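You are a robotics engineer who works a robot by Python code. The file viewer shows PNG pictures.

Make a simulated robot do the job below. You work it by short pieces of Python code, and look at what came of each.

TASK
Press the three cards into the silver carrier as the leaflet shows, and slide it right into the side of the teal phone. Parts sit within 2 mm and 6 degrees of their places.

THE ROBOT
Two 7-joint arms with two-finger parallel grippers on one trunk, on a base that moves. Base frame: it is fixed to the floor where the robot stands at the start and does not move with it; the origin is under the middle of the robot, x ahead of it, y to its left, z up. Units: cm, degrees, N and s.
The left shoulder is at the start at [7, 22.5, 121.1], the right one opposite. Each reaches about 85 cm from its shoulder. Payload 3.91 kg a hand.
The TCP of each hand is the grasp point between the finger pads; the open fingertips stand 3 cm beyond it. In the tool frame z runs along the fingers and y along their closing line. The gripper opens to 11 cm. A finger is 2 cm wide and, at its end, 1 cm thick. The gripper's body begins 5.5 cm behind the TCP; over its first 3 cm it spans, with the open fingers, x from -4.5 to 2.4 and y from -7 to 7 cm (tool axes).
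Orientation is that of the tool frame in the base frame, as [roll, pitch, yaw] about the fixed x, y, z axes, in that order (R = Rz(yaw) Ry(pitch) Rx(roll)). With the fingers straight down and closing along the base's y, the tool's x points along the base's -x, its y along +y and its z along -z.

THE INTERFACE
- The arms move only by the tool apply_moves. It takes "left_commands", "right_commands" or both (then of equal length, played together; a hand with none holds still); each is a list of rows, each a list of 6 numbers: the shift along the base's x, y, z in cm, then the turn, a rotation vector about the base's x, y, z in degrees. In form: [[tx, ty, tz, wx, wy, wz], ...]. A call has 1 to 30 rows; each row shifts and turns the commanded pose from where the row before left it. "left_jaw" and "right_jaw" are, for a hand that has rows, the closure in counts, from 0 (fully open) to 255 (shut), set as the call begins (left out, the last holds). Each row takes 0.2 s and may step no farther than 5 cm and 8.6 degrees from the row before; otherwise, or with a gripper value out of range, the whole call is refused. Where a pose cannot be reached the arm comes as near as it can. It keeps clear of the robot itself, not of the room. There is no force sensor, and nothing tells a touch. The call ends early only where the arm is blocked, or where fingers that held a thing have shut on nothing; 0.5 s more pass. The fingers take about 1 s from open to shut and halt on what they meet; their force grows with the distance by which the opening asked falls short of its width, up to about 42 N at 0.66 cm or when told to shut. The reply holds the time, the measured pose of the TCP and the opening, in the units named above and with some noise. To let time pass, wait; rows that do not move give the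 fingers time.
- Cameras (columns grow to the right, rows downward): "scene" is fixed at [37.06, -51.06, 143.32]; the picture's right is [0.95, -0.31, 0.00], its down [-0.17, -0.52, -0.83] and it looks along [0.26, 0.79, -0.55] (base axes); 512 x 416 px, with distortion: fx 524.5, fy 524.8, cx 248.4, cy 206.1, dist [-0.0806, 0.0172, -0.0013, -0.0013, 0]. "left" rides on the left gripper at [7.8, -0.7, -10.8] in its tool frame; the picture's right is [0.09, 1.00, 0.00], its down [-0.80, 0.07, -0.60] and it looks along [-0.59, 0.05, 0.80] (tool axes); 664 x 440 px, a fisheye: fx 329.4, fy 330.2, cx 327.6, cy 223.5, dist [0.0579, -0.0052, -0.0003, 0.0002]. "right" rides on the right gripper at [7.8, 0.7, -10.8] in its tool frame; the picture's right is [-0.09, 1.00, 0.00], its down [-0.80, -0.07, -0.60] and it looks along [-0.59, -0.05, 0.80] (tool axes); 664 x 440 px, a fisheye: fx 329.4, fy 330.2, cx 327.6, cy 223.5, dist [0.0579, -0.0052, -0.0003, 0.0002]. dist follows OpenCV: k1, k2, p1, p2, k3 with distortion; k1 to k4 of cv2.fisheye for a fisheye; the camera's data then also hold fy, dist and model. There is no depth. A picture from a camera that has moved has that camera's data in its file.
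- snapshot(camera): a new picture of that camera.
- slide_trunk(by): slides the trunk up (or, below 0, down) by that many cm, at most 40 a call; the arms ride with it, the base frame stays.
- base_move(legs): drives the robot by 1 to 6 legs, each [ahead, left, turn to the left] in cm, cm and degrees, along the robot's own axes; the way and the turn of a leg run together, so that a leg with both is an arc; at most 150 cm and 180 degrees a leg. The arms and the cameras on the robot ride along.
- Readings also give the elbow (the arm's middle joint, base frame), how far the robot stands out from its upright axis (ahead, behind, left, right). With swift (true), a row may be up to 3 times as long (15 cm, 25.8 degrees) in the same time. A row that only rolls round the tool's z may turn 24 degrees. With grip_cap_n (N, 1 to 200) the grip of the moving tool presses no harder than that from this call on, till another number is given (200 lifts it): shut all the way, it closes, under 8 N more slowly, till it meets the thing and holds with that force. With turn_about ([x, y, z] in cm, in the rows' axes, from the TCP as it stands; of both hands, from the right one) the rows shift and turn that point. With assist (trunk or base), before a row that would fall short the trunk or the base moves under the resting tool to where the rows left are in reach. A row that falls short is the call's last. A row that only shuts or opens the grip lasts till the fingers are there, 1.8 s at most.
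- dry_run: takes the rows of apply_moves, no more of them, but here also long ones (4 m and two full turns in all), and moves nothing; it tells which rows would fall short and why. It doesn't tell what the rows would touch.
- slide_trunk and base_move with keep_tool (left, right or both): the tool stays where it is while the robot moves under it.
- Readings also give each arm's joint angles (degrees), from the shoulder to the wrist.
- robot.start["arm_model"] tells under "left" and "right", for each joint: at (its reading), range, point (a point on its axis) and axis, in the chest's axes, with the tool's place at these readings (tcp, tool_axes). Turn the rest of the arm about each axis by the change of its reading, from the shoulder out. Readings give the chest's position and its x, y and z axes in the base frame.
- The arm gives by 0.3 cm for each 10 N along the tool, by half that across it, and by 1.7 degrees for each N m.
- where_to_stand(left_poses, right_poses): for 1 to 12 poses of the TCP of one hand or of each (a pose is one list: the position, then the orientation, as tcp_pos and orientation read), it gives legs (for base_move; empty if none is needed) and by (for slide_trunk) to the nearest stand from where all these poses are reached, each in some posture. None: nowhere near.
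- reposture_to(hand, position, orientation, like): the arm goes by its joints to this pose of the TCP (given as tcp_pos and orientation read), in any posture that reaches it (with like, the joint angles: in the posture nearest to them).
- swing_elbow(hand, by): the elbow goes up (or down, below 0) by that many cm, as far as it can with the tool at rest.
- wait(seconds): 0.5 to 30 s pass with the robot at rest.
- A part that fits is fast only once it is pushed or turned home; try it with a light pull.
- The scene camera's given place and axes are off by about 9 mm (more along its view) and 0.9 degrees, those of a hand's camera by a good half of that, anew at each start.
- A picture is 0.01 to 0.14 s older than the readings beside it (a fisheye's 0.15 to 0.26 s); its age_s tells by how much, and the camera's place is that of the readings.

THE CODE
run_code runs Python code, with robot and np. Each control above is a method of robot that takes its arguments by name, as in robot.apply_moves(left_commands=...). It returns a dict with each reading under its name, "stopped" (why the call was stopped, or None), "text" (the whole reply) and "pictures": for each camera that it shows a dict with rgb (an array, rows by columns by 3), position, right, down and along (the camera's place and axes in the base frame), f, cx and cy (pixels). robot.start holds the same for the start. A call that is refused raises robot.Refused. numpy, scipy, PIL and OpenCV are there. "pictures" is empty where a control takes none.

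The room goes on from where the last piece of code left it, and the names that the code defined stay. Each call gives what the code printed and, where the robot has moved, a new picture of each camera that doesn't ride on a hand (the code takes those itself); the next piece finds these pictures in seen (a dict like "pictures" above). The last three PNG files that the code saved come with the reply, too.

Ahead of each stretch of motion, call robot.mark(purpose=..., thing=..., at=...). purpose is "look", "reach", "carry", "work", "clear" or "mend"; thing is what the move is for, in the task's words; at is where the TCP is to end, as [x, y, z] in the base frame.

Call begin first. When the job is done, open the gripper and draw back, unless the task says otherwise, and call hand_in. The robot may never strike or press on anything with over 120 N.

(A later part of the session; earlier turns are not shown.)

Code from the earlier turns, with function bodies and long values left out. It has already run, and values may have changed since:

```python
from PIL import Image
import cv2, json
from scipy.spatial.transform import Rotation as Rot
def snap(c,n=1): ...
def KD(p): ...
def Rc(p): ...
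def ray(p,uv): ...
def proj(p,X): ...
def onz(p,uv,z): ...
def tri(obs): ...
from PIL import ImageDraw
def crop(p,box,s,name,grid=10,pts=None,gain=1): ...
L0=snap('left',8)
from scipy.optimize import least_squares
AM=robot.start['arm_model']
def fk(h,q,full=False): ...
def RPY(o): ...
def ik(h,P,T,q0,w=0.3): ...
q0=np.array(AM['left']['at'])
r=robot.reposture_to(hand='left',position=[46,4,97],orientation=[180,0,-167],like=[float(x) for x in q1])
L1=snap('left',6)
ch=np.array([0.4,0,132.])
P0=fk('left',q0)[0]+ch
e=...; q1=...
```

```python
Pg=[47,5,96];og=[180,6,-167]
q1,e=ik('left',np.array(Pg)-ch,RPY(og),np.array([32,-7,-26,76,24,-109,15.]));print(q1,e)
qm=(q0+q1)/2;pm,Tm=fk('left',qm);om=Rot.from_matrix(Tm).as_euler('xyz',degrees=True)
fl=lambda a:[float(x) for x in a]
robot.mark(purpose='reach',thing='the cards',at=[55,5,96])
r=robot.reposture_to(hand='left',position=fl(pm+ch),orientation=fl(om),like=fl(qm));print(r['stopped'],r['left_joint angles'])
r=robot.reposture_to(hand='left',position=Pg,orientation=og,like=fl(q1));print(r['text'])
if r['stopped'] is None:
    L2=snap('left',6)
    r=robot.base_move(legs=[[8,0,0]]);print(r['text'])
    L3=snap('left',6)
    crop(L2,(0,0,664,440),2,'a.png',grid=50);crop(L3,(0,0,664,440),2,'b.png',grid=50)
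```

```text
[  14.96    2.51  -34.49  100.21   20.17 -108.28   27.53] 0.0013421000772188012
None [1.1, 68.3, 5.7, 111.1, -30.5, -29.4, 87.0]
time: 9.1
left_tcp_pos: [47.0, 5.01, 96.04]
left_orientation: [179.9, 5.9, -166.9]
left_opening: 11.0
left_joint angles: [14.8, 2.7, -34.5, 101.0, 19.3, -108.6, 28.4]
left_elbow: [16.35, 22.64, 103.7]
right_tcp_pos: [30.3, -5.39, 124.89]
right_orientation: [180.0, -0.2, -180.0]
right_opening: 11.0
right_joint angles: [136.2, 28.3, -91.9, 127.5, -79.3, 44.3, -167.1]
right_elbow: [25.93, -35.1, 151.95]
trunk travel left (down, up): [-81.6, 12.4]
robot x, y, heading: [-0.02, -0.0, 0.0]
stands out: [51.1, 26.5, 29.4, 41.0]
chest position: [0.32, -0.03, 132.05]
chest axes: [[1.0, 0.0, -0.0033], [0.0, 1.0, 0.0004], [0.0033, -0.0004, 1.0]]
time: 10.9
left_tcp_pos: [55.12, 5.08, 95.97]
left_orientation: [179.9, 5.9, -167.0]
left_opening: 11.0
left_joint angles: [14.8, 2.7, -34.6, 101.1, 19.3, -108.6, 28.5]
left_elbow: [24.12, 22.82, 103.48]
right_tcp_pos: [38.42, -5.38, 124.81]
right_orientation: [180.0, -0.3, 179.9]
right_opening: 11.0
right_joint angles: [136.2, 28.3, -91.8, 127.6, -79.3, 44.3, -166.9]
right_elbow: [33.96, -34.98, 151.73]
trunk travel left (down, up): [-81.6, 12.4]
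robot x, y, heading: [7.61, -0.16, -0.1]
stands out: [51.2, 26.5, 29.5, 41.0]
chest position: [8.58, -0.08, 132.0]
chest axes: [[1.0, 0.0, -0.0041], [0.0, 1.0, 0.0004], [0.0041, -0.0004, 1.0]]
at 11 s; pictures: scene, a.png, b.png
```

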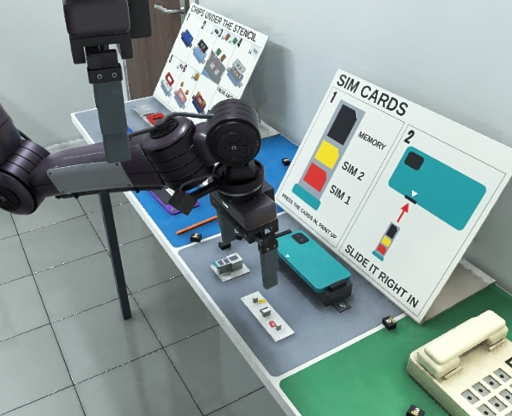

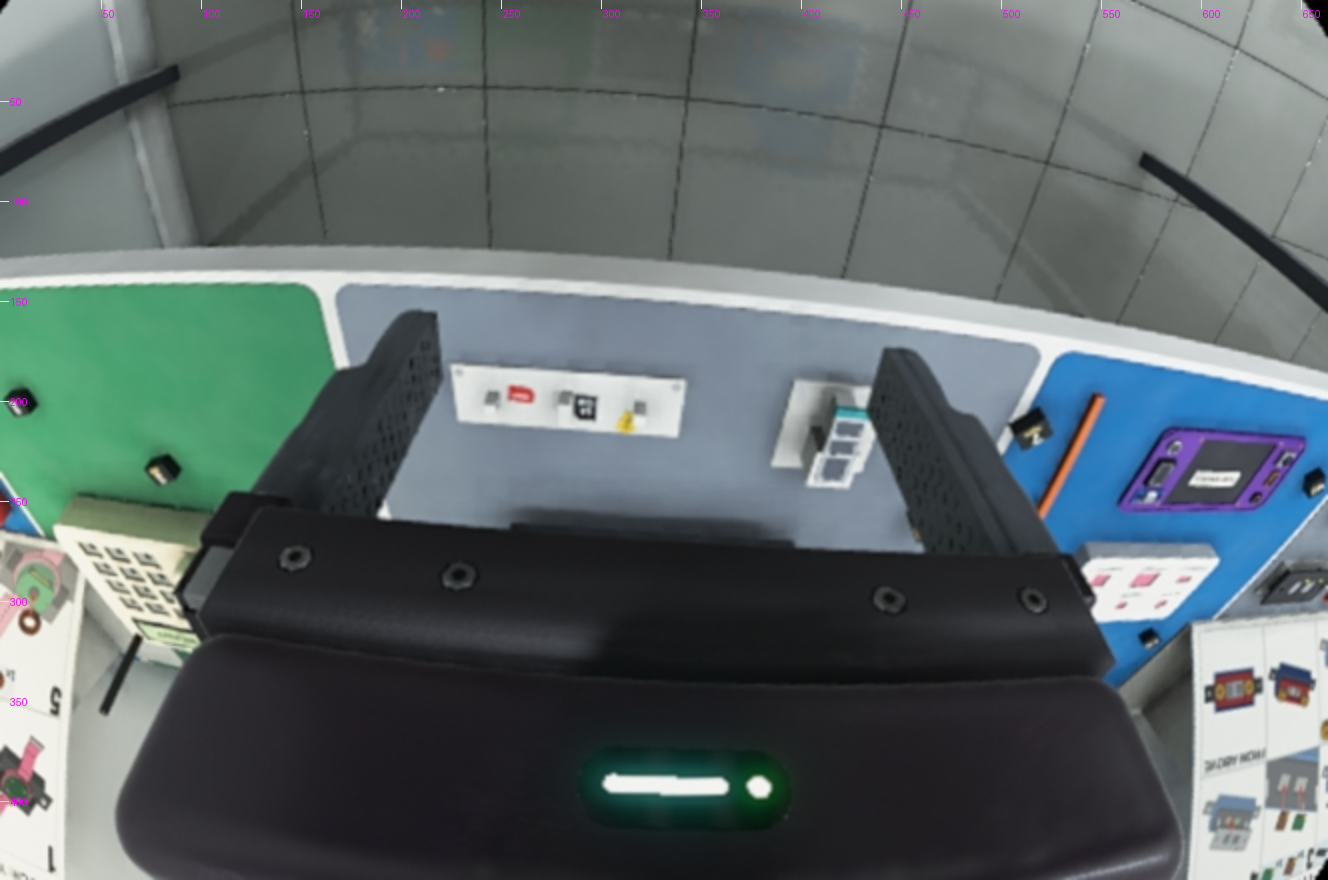

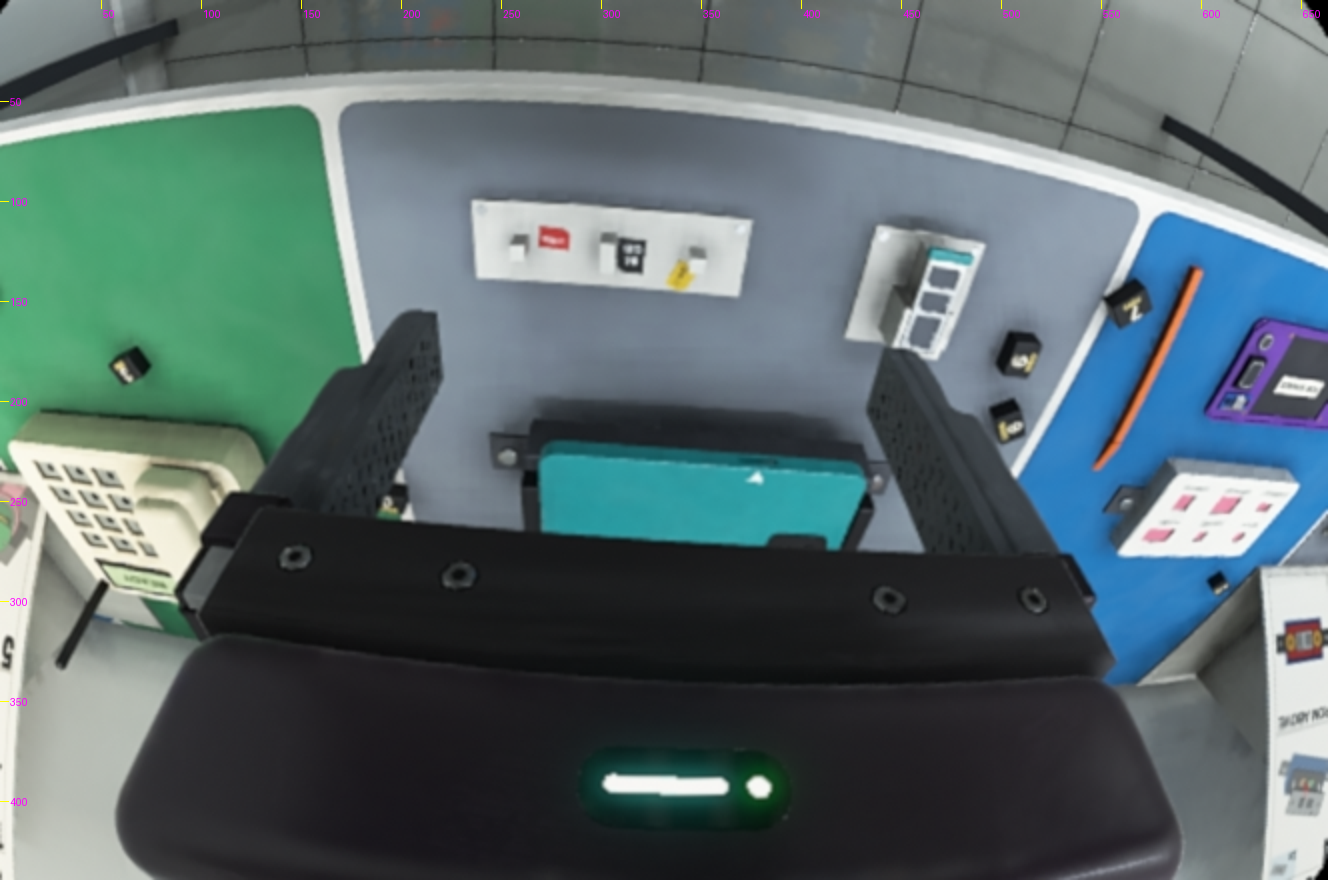

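```python
L3=snap('left',20);R3=snap('right',8)
crop(L3,(230,90,385,155),9,'a.png');crop(L2,(220,172,350,228),10,'b.png');crop(L3,(415,105,500,185),12,'c.png')
```

```text
at 11 s; pictures: a.png, b.png, c.png
```

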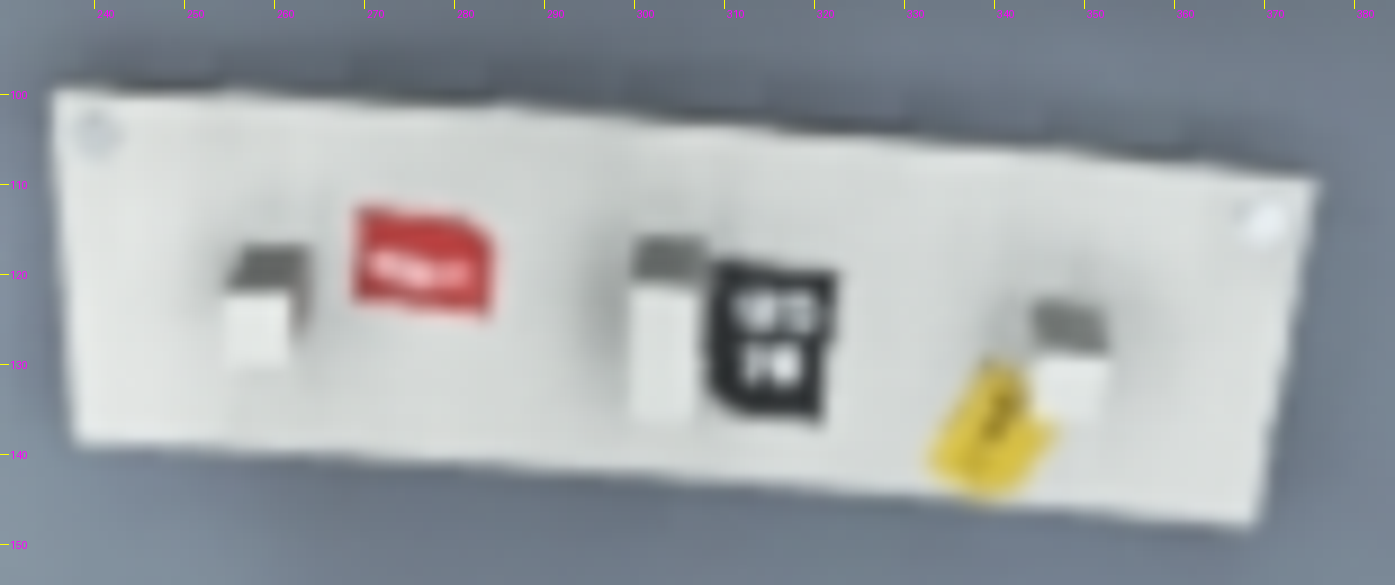

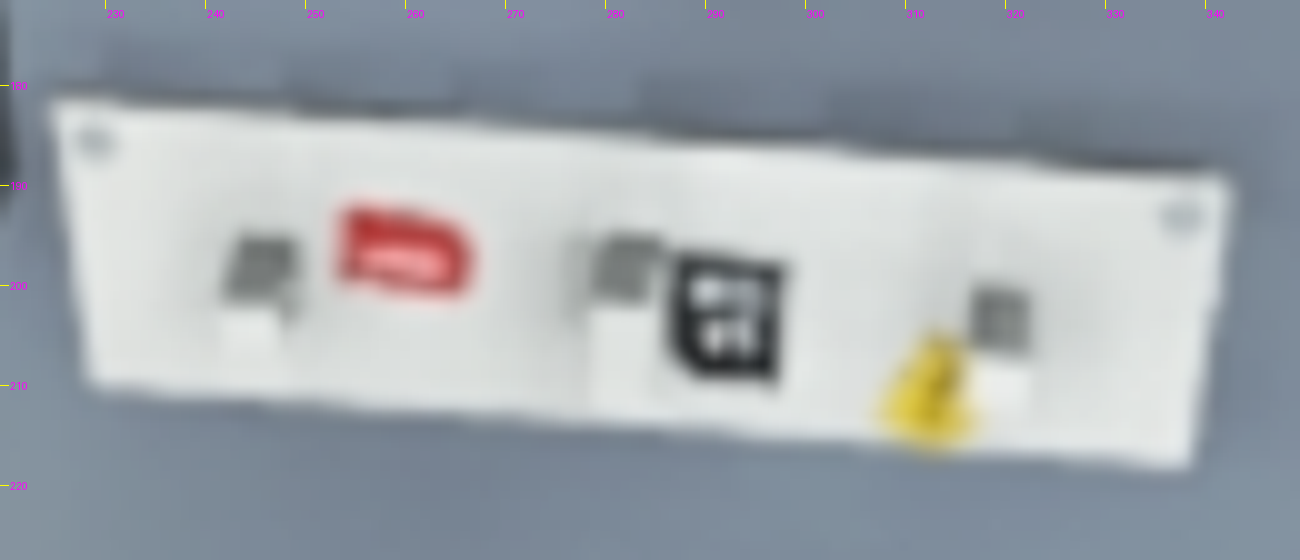

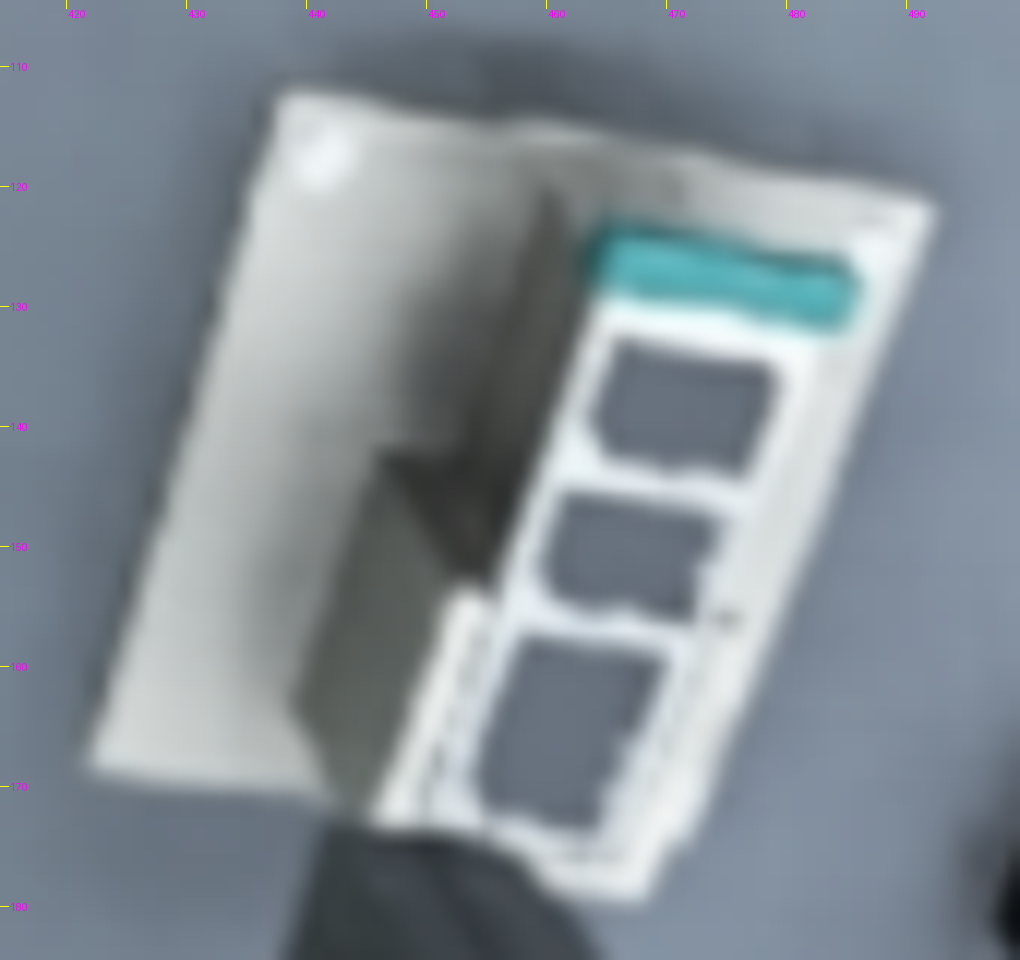

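```python
def pose(p,h='left'):
    r=p['r'] if 'r' in p else p
    return np.array(r[h+'_tcp_pos']),RPY(r[h+'_orientation'])
print(L3['r'].keys())
for i in range(4):
    x=robot.snapshot(camera='left')['pictures']['left'];print(x['position'],np.array(x['along'])*100,np.array(x['right'])*100)
rL3=r
P,T=pose(r)
tips=np.array([[x,y,3] for y in(-6.5,-5.5,5.5,6.5) for x in (1,-1)])
u=proj(L3,P+tips@T.T);print(u)
crop(L3,(160,145,235,260),9,'a.png',pts=u,gain=1.8);crop(L0,(425,165,500,280),9,'b.png',pts=u,gain=1.8)
S3=snap('scene',8);crop(S3,(200,190,310,300),9,'c.png',gain=1.5)
```

```text
dict_keys(['stopped', 'text', 'taken'])
[ 46.64   2.31 105.97] [ 64.24  20.28 -73.9 ] [-30.93  95.1   -0.79]
[ 46.64   2.31 105.97] [ 64.24  20.28 -73.9 ] [-30.93  95.1   -0.79]
[ 46.64   2.31 105.97] [ 64.24  20.28 -73.9 ] [-30.93  95.1   -0.79]
[ 46.64   2.31 105.97] [ 64.24  20.28 -73.9 ] [-30.93  95.1   -0.79]
[[196.05 156.68]
 [200.74 192.3 ]
 [215.77 157.52]
 [219.33 193.43]
 [443.03 175.68]
 [432.73 209.34]
 [461.32 177.83]
 [450.16 210.88]]
at 11 s; pictures: a.png, b.png, c.png
```

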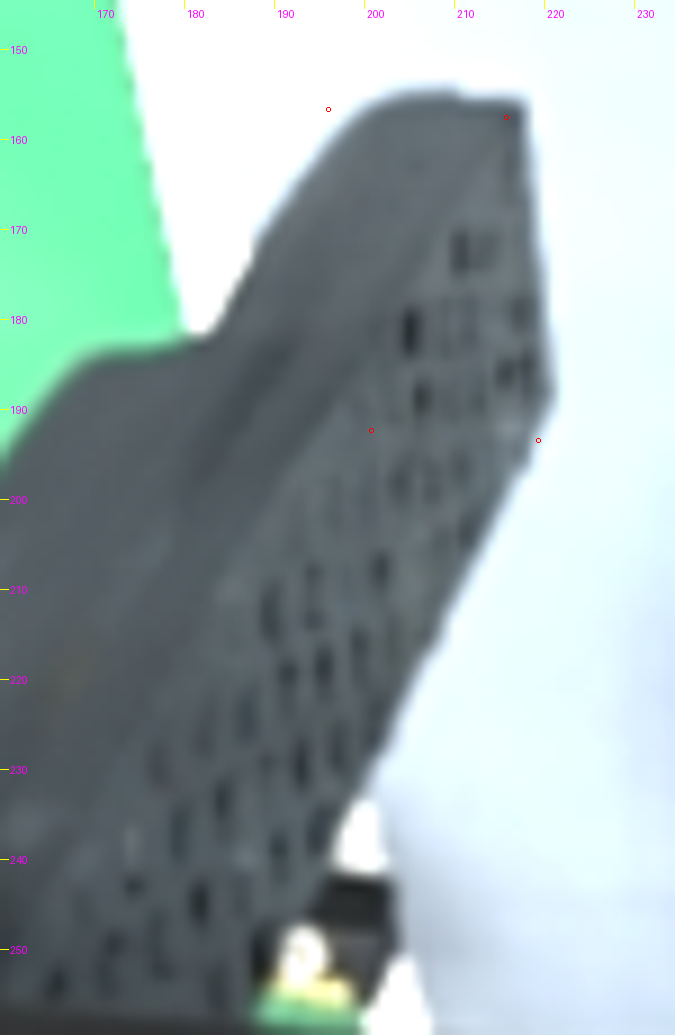

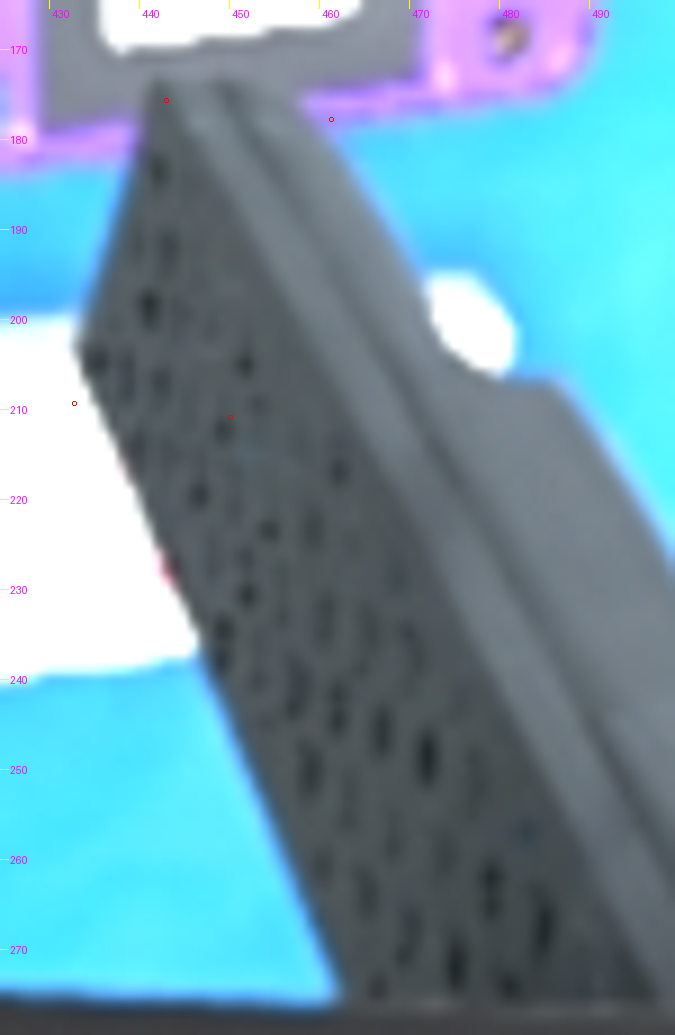

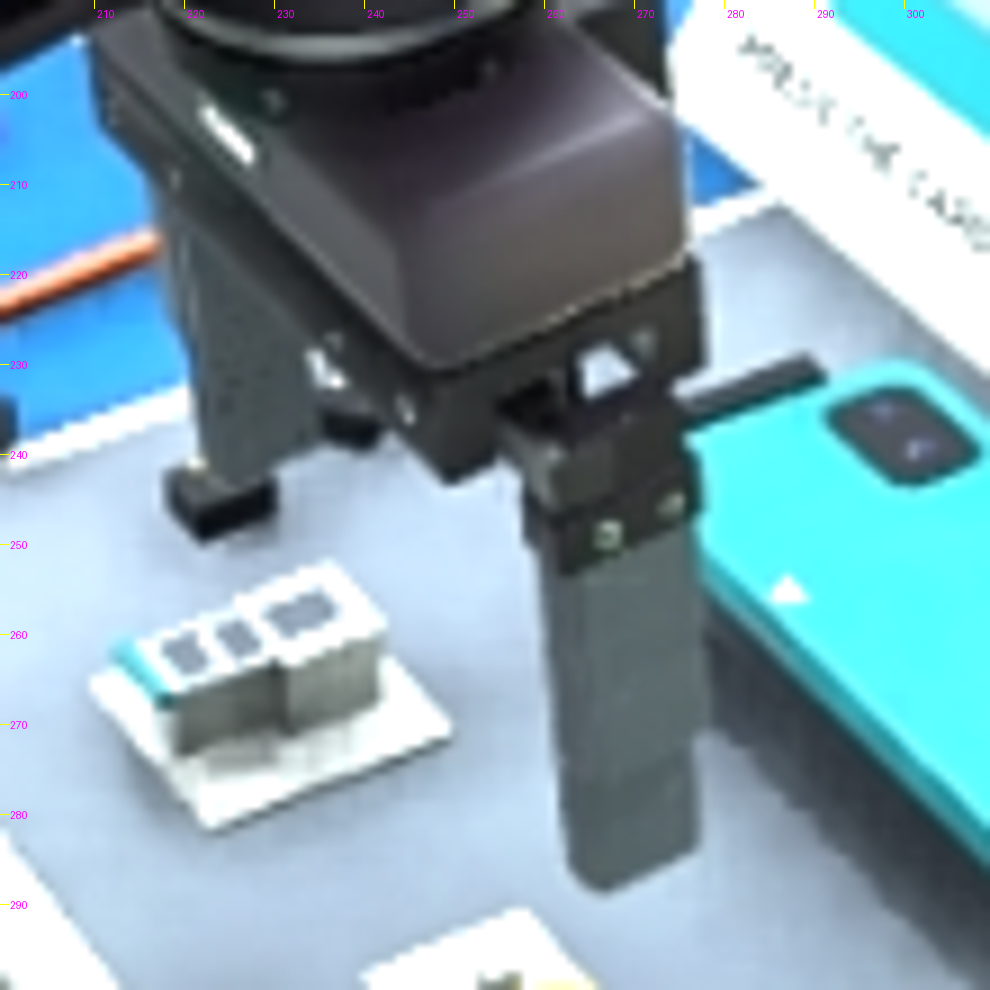

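```python
from scipy.ndimage import map_coordinates,gaussian_filter
import copy
def orth(R):
    U,_,V=np.linalg.svd(R);return U@V
# nominal mount
ms=[]
for rr,p in [(robot.start,L0),(rL3,L3)]:
    P,T=pose(rr);ms.append((T.T@(p['position']-P),T.T@Rc(p)));print(ms[-1][0],(ms[-1][1]*100).T.ravel())
Mt=np.mean([m[0] for m in ms],0);MR=orth(np.mean([m[1] for m in ms],0))
HE=np.zeros(6)
def tool(p):
    T=orth(Rc(p))@MR.T;return p['position']-T@Mt,T
def cal(p,he=None,dp=None):
    he=HE if he is None else he
    P,T=tool(p)
    if dp is not None: P=P+dp[:3];T=Rot.from_rotvec(np.radians(dp[3:])).as_matrix()@T
    R=T@Rot.from_rotvec(np.radians(he[3:])).as_matrix()@MR
    q=dict(p);q['position']=P+T@(Mt+he[:3]);q['right'],q['down'],q['along']=R.T;q['P']=P;q['T']=T;return q
def frame(a):
    a=np.radians(a);return np.array([np.cos(a),np.sin(a),0]),np.array([-np.sin(a),np.cos(a),0])
def top(q,c,hu,hv,ppc,yaw=13):
    # top view: up=+u, right=-v
    U,V=frame(yaw);us=np.arange(hu,-hu,-1/ppc);vs=np.arange(hv,-hv,-1/ppc)
    X=np.array(c)+us[:,None,None]*U+vs[None,:,None]*V
    uv=proj(q,X.reshape(-1,3)).reshape(len(us),len(vs),2).astype(np.float32)
    return cv2.remap(q['rgb'].astype(np.float32),uv[...,0],uv[...,1],cv2.INTER_CUBIC)
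def showtop(ims,name,hu,hv,ppc,step=.5,vert=False,polys=None):
    out=[]
    for a in ims:
        im=Image.fromarray(np.clip(a,0,255).astype(np.uint8));d=ImageDraw.Draw(im)
        for v in np.arange(-int(hv/step),int(hv/step)+1)*step:
            d.text(((hv-v)*ppc-8,0),f'{v:.1f}',fill=(255,0,255))
            for u in np.arange(-int(hu/step),int(hu/step)+1)*step:
                x,y=(hv-v)*ppc,(hu-u)*ppc;d.line([x-2,y,x+2,y],fill=(0,160,0));d.line([x,y-2,x,y+2],fill=(0,160,0))
        for u in np.arange(-int(hu/step),int(hu/step)+1)*step:d.text((0,(hu-u)*ppc-5),f'{u:.1f}',fill=(255,0,255))
        for pl in polys or []:
            pl=list(pl);d.line([((hv-v)*ppc,(hu-u)*ppc) for u,v in pl+pl[:1]],fill=(0,0,255))
        out.append(np.array(im))
    Image.fromarray(np.concatenate(out,0 if vert else 1)).save(name)
obs=dict(sNR=[(L3,(235,99.3)),(L2,(224.2,181.3))],sNL=[(L3,(376.2,109.2)),(L2,(343,189)),(L0,(228.5,170.5))],
 sFR=[(L3,(237.7,139.2)),(L2,(228,210.6))],sFL=[(L3,(369.2,148.7)),(L2,(338.8,218.8)),(L0,(235,189))],
 pNR=[(L3,(438,111.8)),(L2,(397,190)),(L0,(256.8,163.3))],pFR=[(L3,(421.2,168.8)),(L2,(385.3,232)),(L0,(264.5,192.5))],pNL=[(L3,(492.8,121.3)),(L0,(287.8,158.5))],
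 tri=[(L3,(377.8,238.7)),(L0,(251.2,233.2))],red=[(L3,(276.5,118.7)),(L2,(260,196.7))],blk=[(L3,(315,127.5)),(L2,(292,203.3))],yel=[(L3,(339.7,138)),(L2,(313,211))],
 p1=[(L3,(471,138.5)),(L2,(424.5,214.5)),(L0,(271.3,172.7))],p2=[(L3,(466.5,151)),(L2,(421,223.7)),(L0,(273,178.7))],post=[(L3,(303.5,121.3)),(L2,(281.7,202))])
names=list(obs);X0=np.array([tri(obs[n])[0] for n in names])
tipobs=[((1,-5.5),(218,155.6)),((-1,-5.5),(221.2,188.5)),((1,5.5),(441.2,173.3)),((-1,5.5),(432.8,203))]
def f(x):
    he=x[:6];w=x[6];X=x[7:].reshape(-1,3);res=[he[:3]/.3,he[3:]/.3,[(w-.95)/.1]]
    for n,Xi in zip(names,X):
        for p,uv in obs[n]:res.append((proj(cal(p,he),Xi)-uv)/.6)
    q=cal(L3,he)
    for (sx,y),uv in tipobs:res.append((proj(q,q['P']+q['T']@[sx*w,y,3])-uv)/.7)
    return np.concatenate(res)
s=least_squares(f,np.r_[HE,.95,X0.ravel()]);HE=s.x[:6];print(HE,s.x[6],np.sqrt(np.mean(s.fun**2)),s.fun[-8:])
PT=dict(zip(names,s.x[7:].reshape(-1,3)))
for n in names:print(n,PT[n])
c=(PT['sNR']+PT['sNL']+PT['sFR']+PT['sFL'])/4;print(c)
showtop([top(cal(p),c,2,6,100) for p in (L2,L3)],'a.png',2,6,100,vert=True)
```

```text
[  7.69  -0.54 -10.99] [  9.03  99.58   0.22 -80.06   7.39 -59.45 -59.22   5.2   80.41]
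[  7.81  -0.77 -10.86] [  8.78  99.62   0.06 -80.1    7.09 -59.44 -59.2    5.17  80.42]
[ 0.16  0.16 -0.18  0.63 -0.59  0.8 ] 0.9107854034301525 0.6627919963923347 [-0.32  0.8   0.2  -0.37  0.35 -0.84 -0.32  0.29]
sNR [57.22 -1.97 82.85]
sNL [54.96  8.47 82.74]
sFR [60.57 -1.24 82.91]
sFL [58.39  9.23 82.75]
pNR [53.53 13.14 82.64]
pFR [58.79 14.27 82.61]
pNL [52.56 18.08 82.27]
tri [64.82 12.31 85.98]
red [57.95  1.48 82.9 ]
blk [57.85  4.5  82.86]
yel [58.14  6.6  82.88]
p1 [53.95 15.76 84.57]
p2 [55.04 16.   84.56]
post [57.07  3.48 83.95]
[57.79  3.62 82.81]
at 11 s; pictures: a.png
```

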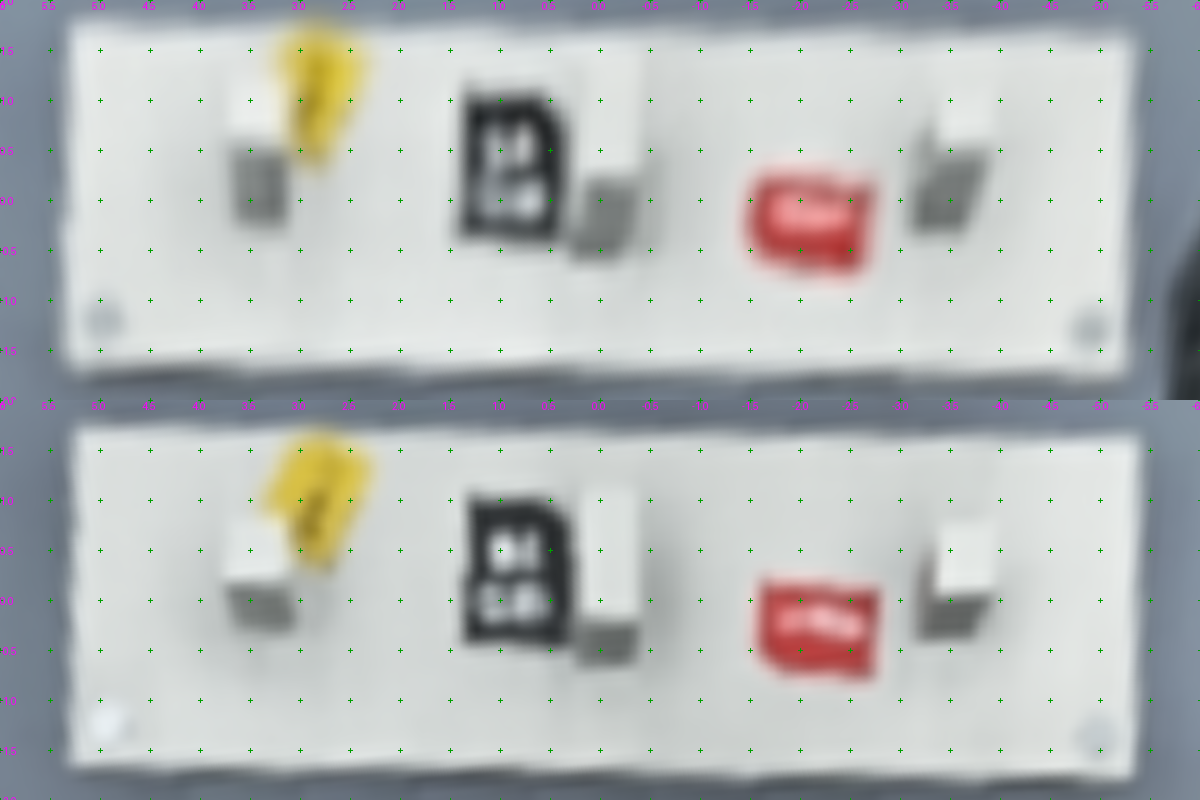

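```python
Mt=np.array([7.8,-.7,-10.8])
print(tool(L3)[0],tool(L2)[0],tool(L0)[0],tool(L1)[0])
for i in range(4):
    r=robot.wait(seconds=0.5);p=snap('left');P,T=tool(p)
    print(r['left_tcp_pos'],r['left_orientation'],r['left_joint angles'],r['chest position'],P,Rot.from_matrix(T).as_euler('xyz',degrees=True))
a=snap('left')['rgb'];b=snap('left')['rgb'];print(np.std(a-b))
```

```text
[55.12  5.   96.03] [47.11  5.   96.09] [ 37.61  23.76 117.8 ] [ 37.59  23.77 128.64]
[55.12, 5.09, 95.95] [179.9, 5.9, -167.0] [14.8, 2.7, -34.5, 100.9, 19.3, -108.6, 28.4] [8.5, -0.03, 132.14] [55.12  5.02 96.02] [ 179.84    5.88 -167.07]
[55.05, 4.95, 96.1] [179.9, 5.9, -167.0] [14.8, 2.7, -34.6, 101.0, 19.3, -108.6, 28.4] [8.46, 0.07, 132.01] [55.11  5.07 96.02] [ 179.88    5.89 -167.15]
[55.05, 4.95, 96.11] [179.9, 5.9, -167.0] [14.8, 2.7, -34.6, 101.0, 19.3, -108.6, 28.4] [8.45, 0.07, 132.01] [55.12  5.05 96.03] [ 179.89    5.89 -167.15]
[55.05, 4.95, 96.11] [179.9, 5.9, -167.0] [14.8, 2.7, -34.6, 101.0, 19.3, -108.6, 28.4] [8.46, 0.07, 132.01] [55.12  5.06 96.03] [ 179.89    5.89 -167.14]
2.5440452
at 13 s; pictures: scene
```

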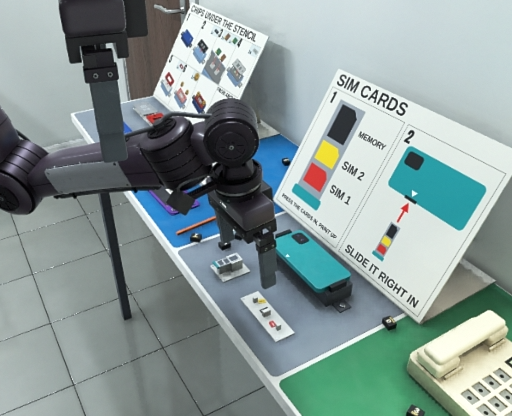

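```python
s5,c5=np.sin(np.radians(5)),np.cos(np.radians(5));cc=.8042;ss=np.sqrt(1-cc*cc)
MR=np.array([[s5,c5,0],[-cc*c5,cc*s5,-ss],[-ss*c5,ss*s5,cc]]).T
L3=snap('left',12)
def now():
    return tool(snap('left'))
def eul(T): return Rot.from_matrix(T).as_euler('xyz',degrees=True)
def rows_to(P0,T0,P1,T1,step=2.5,ang=7.5,n=None,ease=True):
    d=np.array(P1)-P0;w=np.degrees(Rot.from_matrix(T1@T0.T).as_rotvec())
    n=n or max(1,int(np.ceil(max(np.linalg.norm(d)/step,np.linalg.norm(w)/ang))))
    k=np.ones(n)
    if ease and n>=2:k=np.r_[.5,np.ones(n-1),.5]
    k/=k.sum()
    return [fl(np.r_[d,w]*x) for x in k]
def go(wps,jaw=None,step=2.5,hold=0,show=True,**kw):
    P,T=now();rows=[]
    for w in wps:
        T1=w[1] if np.ndim(w[1])==2 else RPY([180,0,w[1]]);rows+=rows_to(P,T,w[0],T1,step=w[2] if len(w)>2 else step,ease=len(wps)==1);P,T=np.array(w[0],float),T1
    rows+=[[0.]*6]*hold
    for i in range(0,len(rows),30):
        a=dict(left_commands=rows[i:i+30],**kw)
        if jaw is not None:a['left_jaw']=jaw
        r=robot.apply_moves(**a)
        if r['stopped']:print('STOPPED',r['text']);break
    Pn,Tn=now()
    if show:print('at',Pn,eul(Tn),'err',Pn-P,np.degrees(Rot.from_matrix(Tn@T.T).as_rotvec()),'open',r['left_opening'],r['left_joint angles'],'chest',r['chest position'],'t',r['time'])
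    return r
J=lambda w:int(round(255*(1-w/11)))
U,V=frame(13)
yc=c+1.02*U+2.8*V
tx=RPY([180,0,168])[:,0]
Pg=yc-0.25*tx;Pg[2]=88.2
robot.mark(purpose='reach',thing='the yellow card',at=fl([Pg[0],Pg[1],85.85]))
r=go([(Pg,168)],jaw=J(2.4),step=1.5)
L4=snap('left',12);crop(L4,(0,0,664,440),2,'a.png',grid=50)
showtop([top(cal(p),c,2,6,100) for p in (L3,L4)],'b.png',2,6,100,vert=True)
```

```text
at [58.43  6.71 88.22] [-179.79    0.07  167.87] err [0.03 0.19 0.02] [-0.22 -0.03 -0.13] open 2.4 [14.6, -7.1, -13.9, 83.0, -20.0, -99.1, 22.9] chest [8.48, 0.08, 132.02] t 15.3
at 15 s; pictures: scene, a.png, b.png
```

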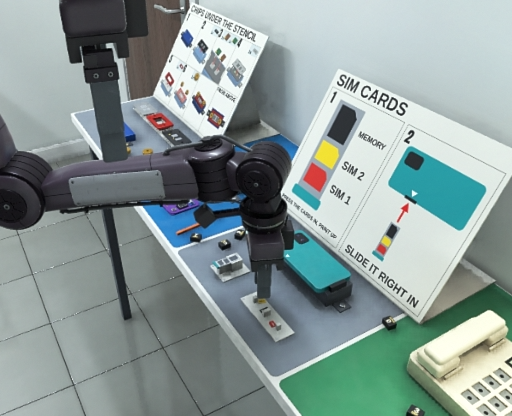

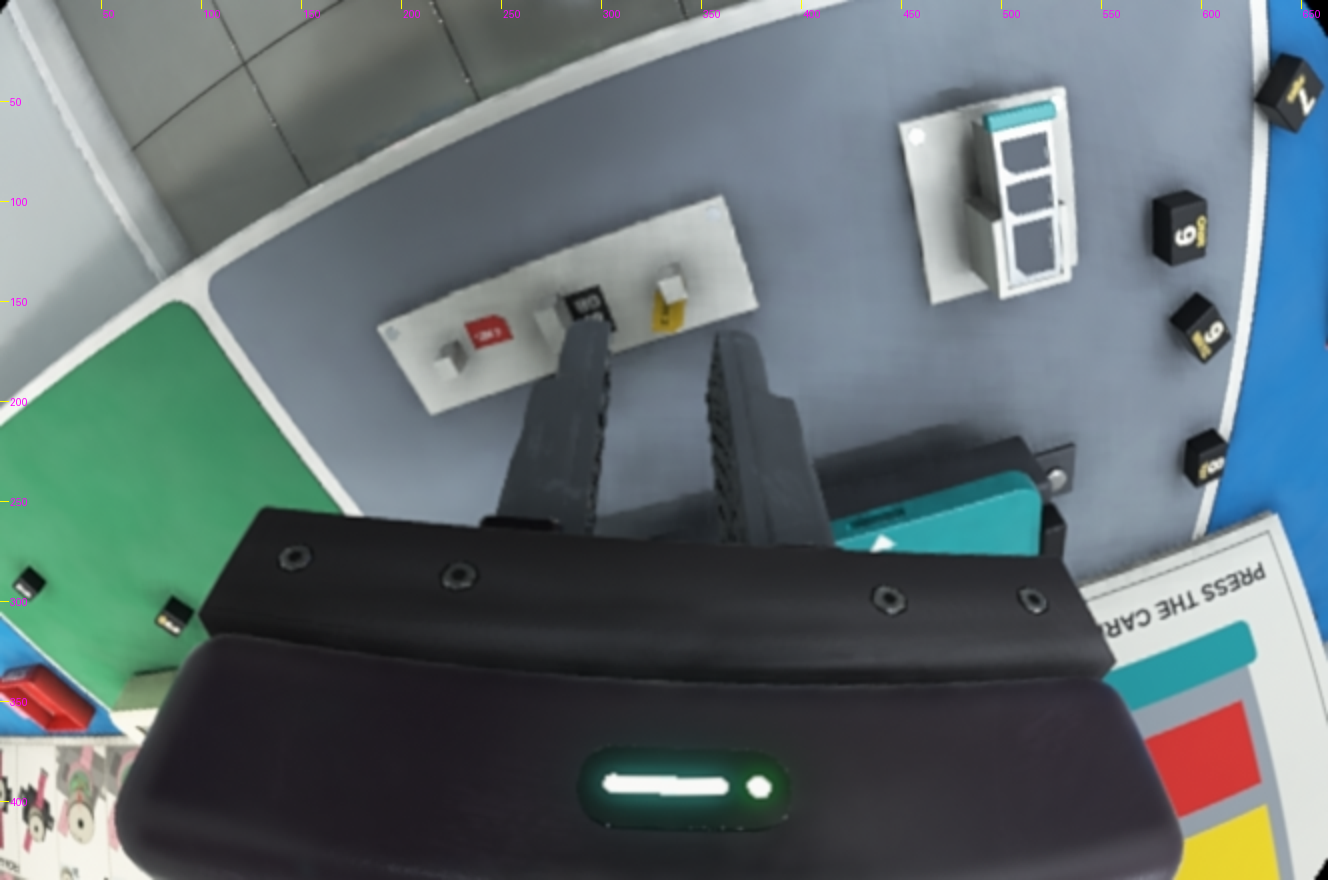

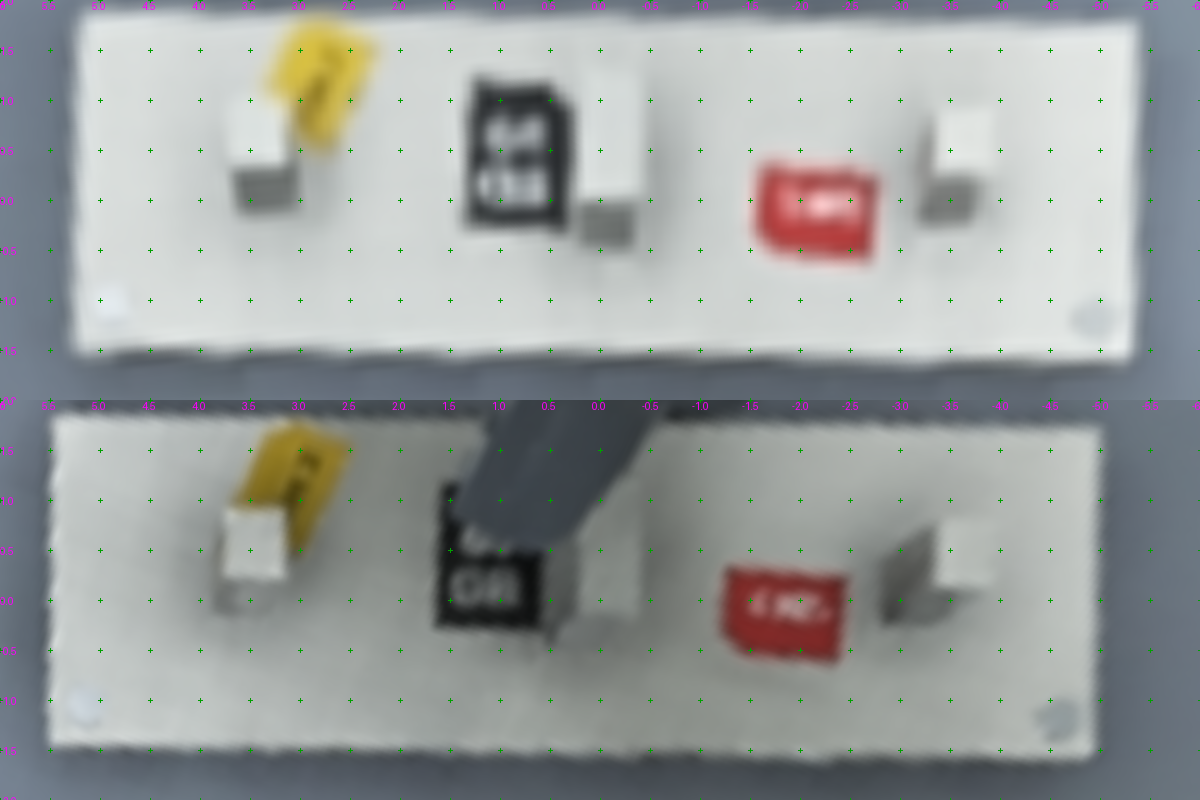

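```python
def fproj(q,X):
    Xc=(np.asarray(X,float).reshape(-1,3)-q['position'])@Rc(q);r=np.hypot(Xc[:,0],Xc[:,1]);th=np.arctan2(r,Xc[:,2]);k=q['dist'];t2=th*th
    d=th*(1+t2*(k[0]+t2*(k[1]+t2*(k[2]+t2*k[3]))))/np.maximum(r,1e-9)
    return np.c_[q['f']*Xc[:,0]*d+q['cx'],q['fy']*Xc[:,1]*d+q['cy']]
def edge_pts(q,A,B,ts,img,rad=3,mincon=25):
    # bright on the left of A->B seen from above (inside of a CCW polygon)
    X=A+(B-A)*ts[:,None];e=(B-A)/np.linalg.norm(B-A);out=np.cross(e,[0,0,1])
    u=fproj(q,X);t=fproj(q,X+e*.02)-u;t/=np.linalg.norm(t,axis=1,keepdims=True);n=np.c_[-t[:,1],t[:,0]]
    n*=np.sign(((fproj(q,X+out*.02)-u)*n).sum(1))[:,None]
    s=np.arange(-rad-2,rad+2.01,.1);S=u[:,None]+n[:,None]*s[None,:,None]
    pr=map_coordinates(img,[S[...,1],S[...,0]],order=3,mode='nearest')
    g=-gaussian_filter(pr,(0,6),order=(0,1));g[:,:20]=-9;g[:,-20:]=-9;k=g.argmax(1);i=np.arange(len(ts))
    hi,lo=pr[i,k-20],pr[i,np.minimum(k+20,len(s)-1)]
    m=u+n*s[k][:,None];ok=(hi-lo>mincon)&(k>21)&(k<len(s)-22)&(m[:,0]>4)&(m[:,0]<659)&(m[:,1]>4)&(m[:,1]<250+.06*(m[:,0]-100))
    return ts[ok],m[ok],n[ok],hi[ok],lo[ok]
def rect(p):
    cx,cy,z,a,hu,hv=p;U,V=frame(a);C=np.array([cx,cy,z])
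    return [C+su*hu*U+sv*hv*V for su,sv in[(-1,-1),(1,-1),(1,1),(-1,1)]]
for n,uv in dict(sNR=(187.5,163.5),sNL=(360.5,96.8),sFR=(215.5,207),sFL=(379.3,153.3),pNR=(448.8,61),pFR=(465.3,152),pNL=(533,42.5),tri=(441.3,271.8),red=(244,165.5),p1=(511.8,76),p2=(514.8,98)).items():obs[n].append((L4,uv))
obs['mNR']=[(L3,(171.5,55.5)),(L2,(170,145)),(L4,(107,136))]
names=list(obs);X0=np.array([tri(obs[n])[0] for n in names])
s=least_squares(f,np.r_[HE,.95,X0.ravel()],loss='soft_l1');HE=s.x[:6];print(HE,s.x[6],np.sqrt(np.mean(s.fun**2)),s.fun[-8:])
PT=dict(zip(names,s.x[7:].reshape(-1,3)))
for n in names:print(n,PT[n])
q=cal(L3);print([ (np.dot(x-c,U).round(2),np.dot(x-c,V).round(2)) for x in onz(q,[(250,50),(450,70),(173,110),(179,170),(555,140),(520,215)],82.6)])
crop(L4,(275,115,390,215),10,'a.png',gain=1.5);crop(L4,(470,35,550,160),9,'b.png');crop(L4,(410,220,540,285),9,'c.png',gain=1.6)
```

```text
[ 0.14  0.07 -0.26  0.24 -0.71  0.75] 0.9064730422099333 1.5080537364988196 [-0.14  1.83  0.45  0.51  0.94 -1.19  0.33 -0.33]
sNR [57.77 -1.99 82.11]
sNL [55.28  8.69 82.48]
sFR [61.19 -1.26 82.07]
sFL [58.58  9.42 82.63]
pNR [53.76 13.36 82.51]
pFR [58.99 14.47 82.58]
pNL [52.79 18.35 82.17]
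tri [65.06 12.53 85.89]
red [58.45  1.57 82.24]
blk [57.89  4.6  82.98]
yel [58.18  6.7  83.01]
p1 [54.17 15.97 84.44]
p2 [55.27 16.23 84.45]
post [57.1   3.56 84.09]
mNR [55.35 -7.58 81.53]
[(np.float64(-5.45), np.float64(-3.98)), (np.float64(-5.33), np.float64(10.48)), (np.float64(-0.68), np.float64(-10.64)), (np.float64(5.23), np.float64(-11.27)), (np.float64(-1.19), np.float64(22.24)), (np.float64(7.81), np.float64(22.64))]
at 15 s; pictures: a.png, b.png, c.png
```

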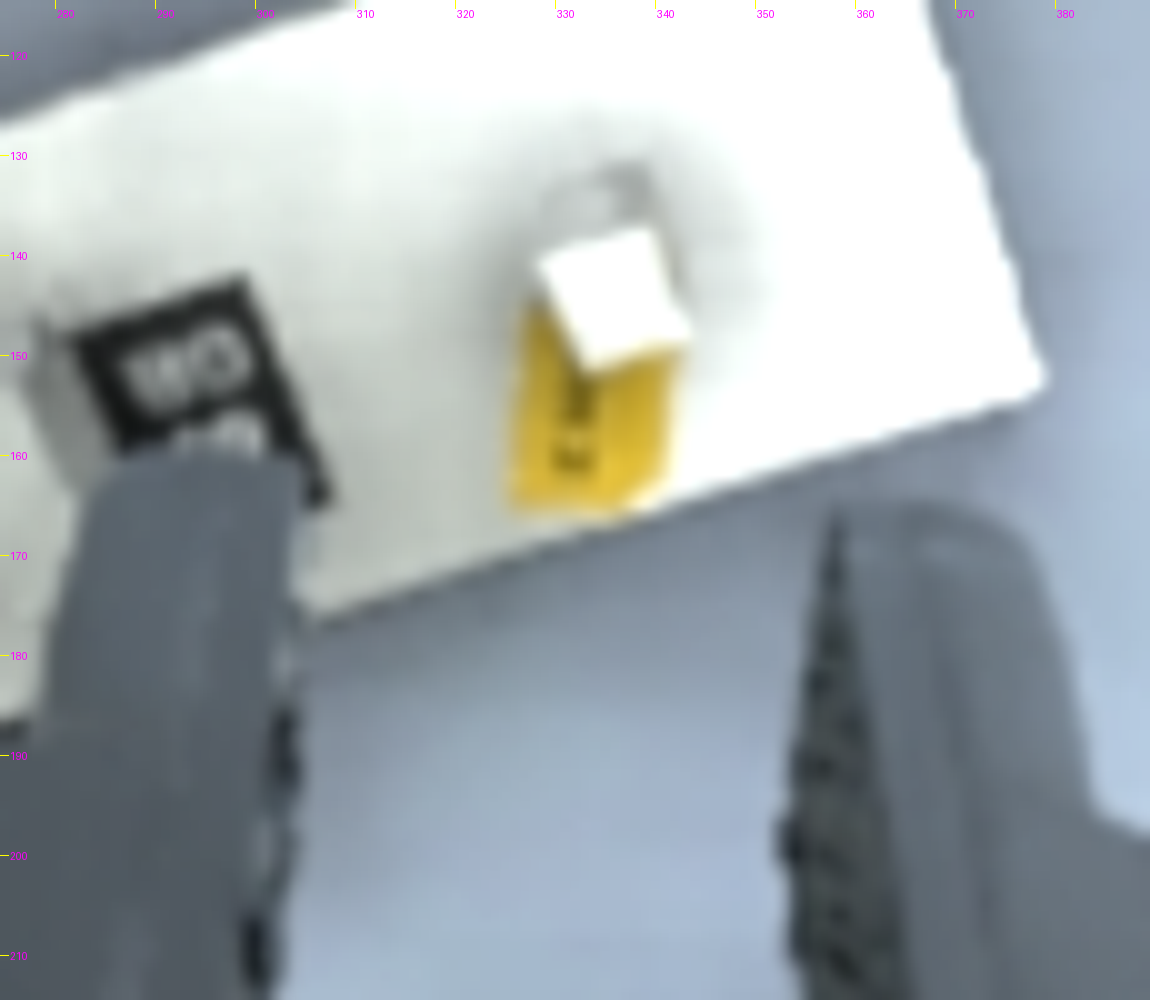

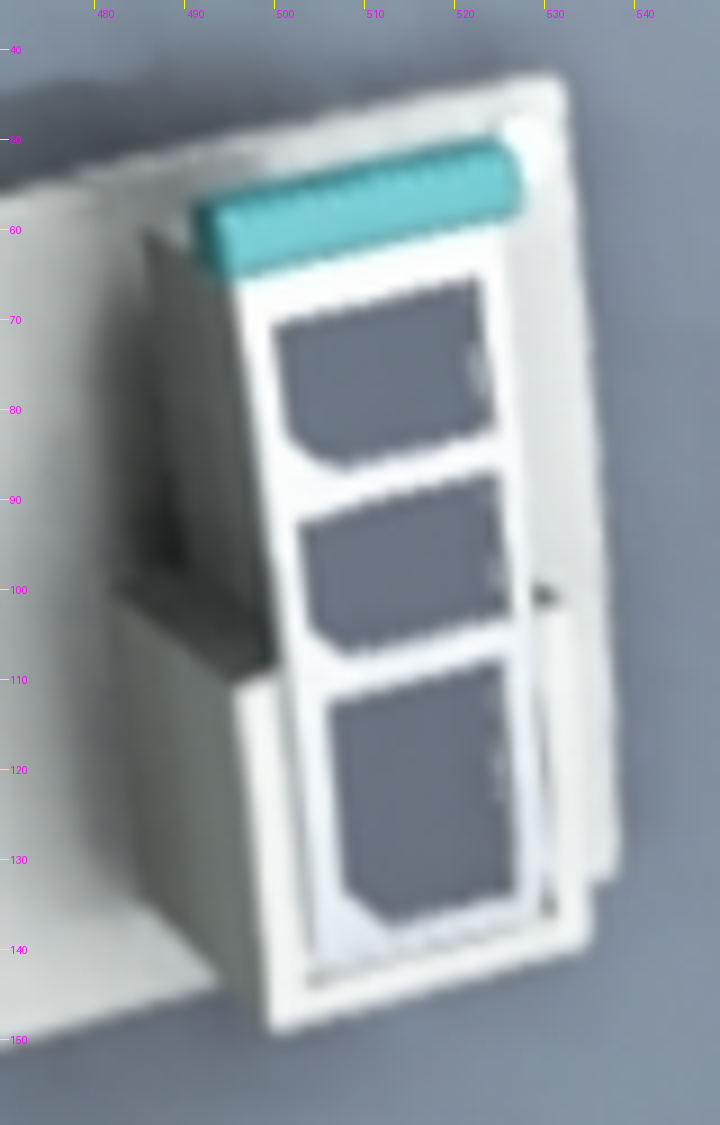

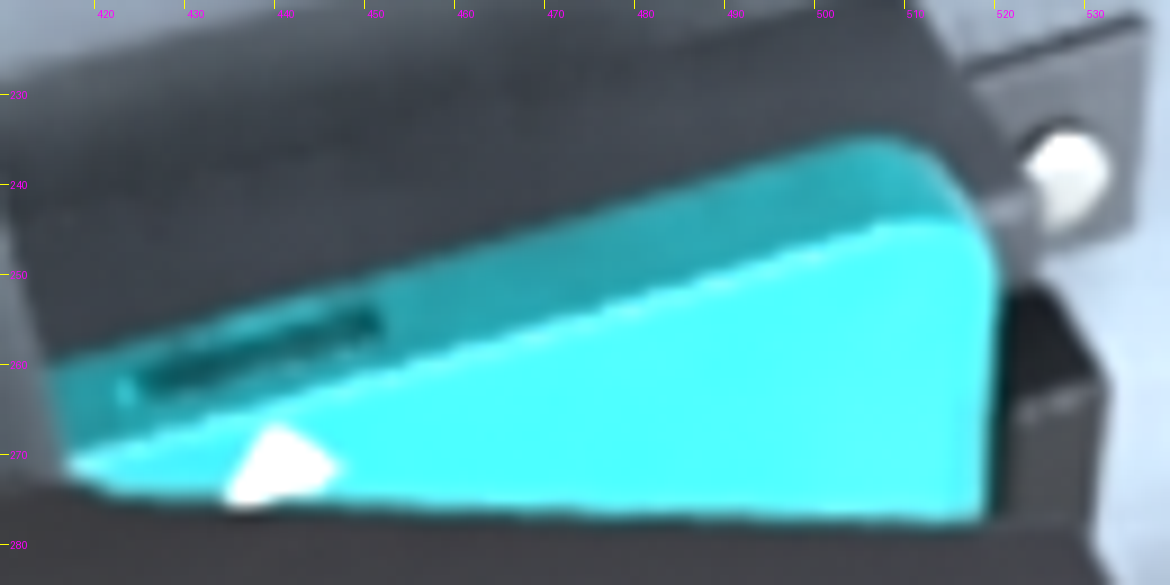

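```python
print(r['left_tcp_pos'],r['left_orientation'],tool(L4)[0],eul(tool(L4)[1]),now()[0])
def fkw(r):
    A=orth(np.array(r['chest axes']).T);p,T=fk('left',r['left_joint angles']);return A@p+r['chest position'],eul(A@T)
print(fkw(r),fkw(rL3))
views=[L0,L2,L3,L4]
def f2(x):
    he=x[:6];w=x[6];dp=x[7:31].reshape(-1,6);X=x[31:].reshape(-1,3);res=[he[:3]/.3,he[3:]/.3,[(w-.95)/.1],(dp/[.12,.12,.12,.2,.2,.2]).ravel()]
    qs={id(p):cal(p,he,d) for p,d in zip(views,dp)}
    for n,Xi in zip(names,X):
        for p,uv in obs[n]:res.append((fproj(qs.get(id(p),qs[id(L3)]),Xi)[0]-uv)/.6)
    res.append((X[1:7,2]-X[0,2])/.02)
    q=cal(L3,he)
    for (sx,y),uv in tipobs:res.append((proj(q,q['P']+q['T']@[sx*w,y,3])-uv)/.7)
    return np.concatenate(res)
del obs['mNR'];names=list(obs);X0=np.array([PT[n] for n in names])
s=least_squares(f2,np.r_[HE,.95,np.zeros(24),X0.ravel()]);print(s.x[:7],np.sqrt(np.mean(s.fun**2)));print(s.x[7:31].reshape(-1,6))
for n,X in zip(names,s.x[31:].reshape(-1,3)):print(n,X)
print(s.fun[31:])
```

```text
[58.25, 6.57, 88.14] [-179.9, 0.0, 167.9] [58.43  6.71 88.22] [-179.79    0.07  167.87] [58.43  6.71 88.22]
(array([58.13,  6.7 , 88.42]), array([-179.95,    0.3 ,  167.88])) (array([54.85,  4.89, 96.16]), array([ 179.94,    6.12, -167.03]))
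[ 0.01 -0.05 -0.34  0.07 -0.23  0.18  0.91] 0.37185895983353107
[[ 0.04 -0.01  0.02  0.   -0.08 -0.02]
 [-0.08 -0.08 -0.03 -0.04  0.06 -0.  ]
 [ 0.11  0.01 -0.04  0.05 -0.04 -0.02]
 [-0.08  0.07  0.05 -0.08  0.    0.03]]
sNR [57.77 -1.94 82.07]
sNL [55.31  8.78 82.07]
sFR [61.18 -1.16 82.07]
sFL [58.77  9.59 82.08]
pNR [53.73 13.56 82.08]
pFR [59.11 14.77 82.07]
pNL [52.65 18.51 82.07]
tri [65.25 12.78 85.59]
red [58.47  1.62 82.13]
blk [58.32  4.74 82.12]
yel [58.6   6.91 82.15]
p1 [54.1  16.18 84.17]
p2 [55.23 16.46 84.16]
post [57.53  3.67 83.26]
[ 0.08  0.59 -0.18  0.27 -0.21 -0.55 -0.69  0.02 -0.28  0.6   0.14 -0.22  0.41 -0.5   0.29 -0.63  0.36 -0.47 -0.17  0.92 -0.2  -0.53  0.11 -0.69 -0.39 -0.28
  0.47  0.69 -0.12 -0.11  0.32 -0.48  0.12 -0.08 -0.03  0.34  0.24 -0.24 -0.17  0.89  0.68 -0.11 -0.4  -0.22  0.2   0.58 -0.07  0.86 -0.24 -0.55  0.08  0.29
 -0.09  0.17 -0.1  -0.24  0.35  0.23 -0.5  -0.08  0.01 -0.12 -0.09 -0.03  0.11  0.03 -0.28 -0.1   0.34  0.12 -0.2  -0.04 -0.19 -0.3  -0.34 -0.41  0.4   0.18
  0.05  0.12  0.29 -0.14 -0.09  0.33 -0.17 -0.03  0.29  0.08 -0.35 -0.09 -0.01 -0.01  0.07  0.1  -0.   -0.09 -0.02  0.36 -0.04 -0.57  0.5  -0.27 -0.41  0.63]
at 15 s; pictures: none, as the robot has not moved
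```

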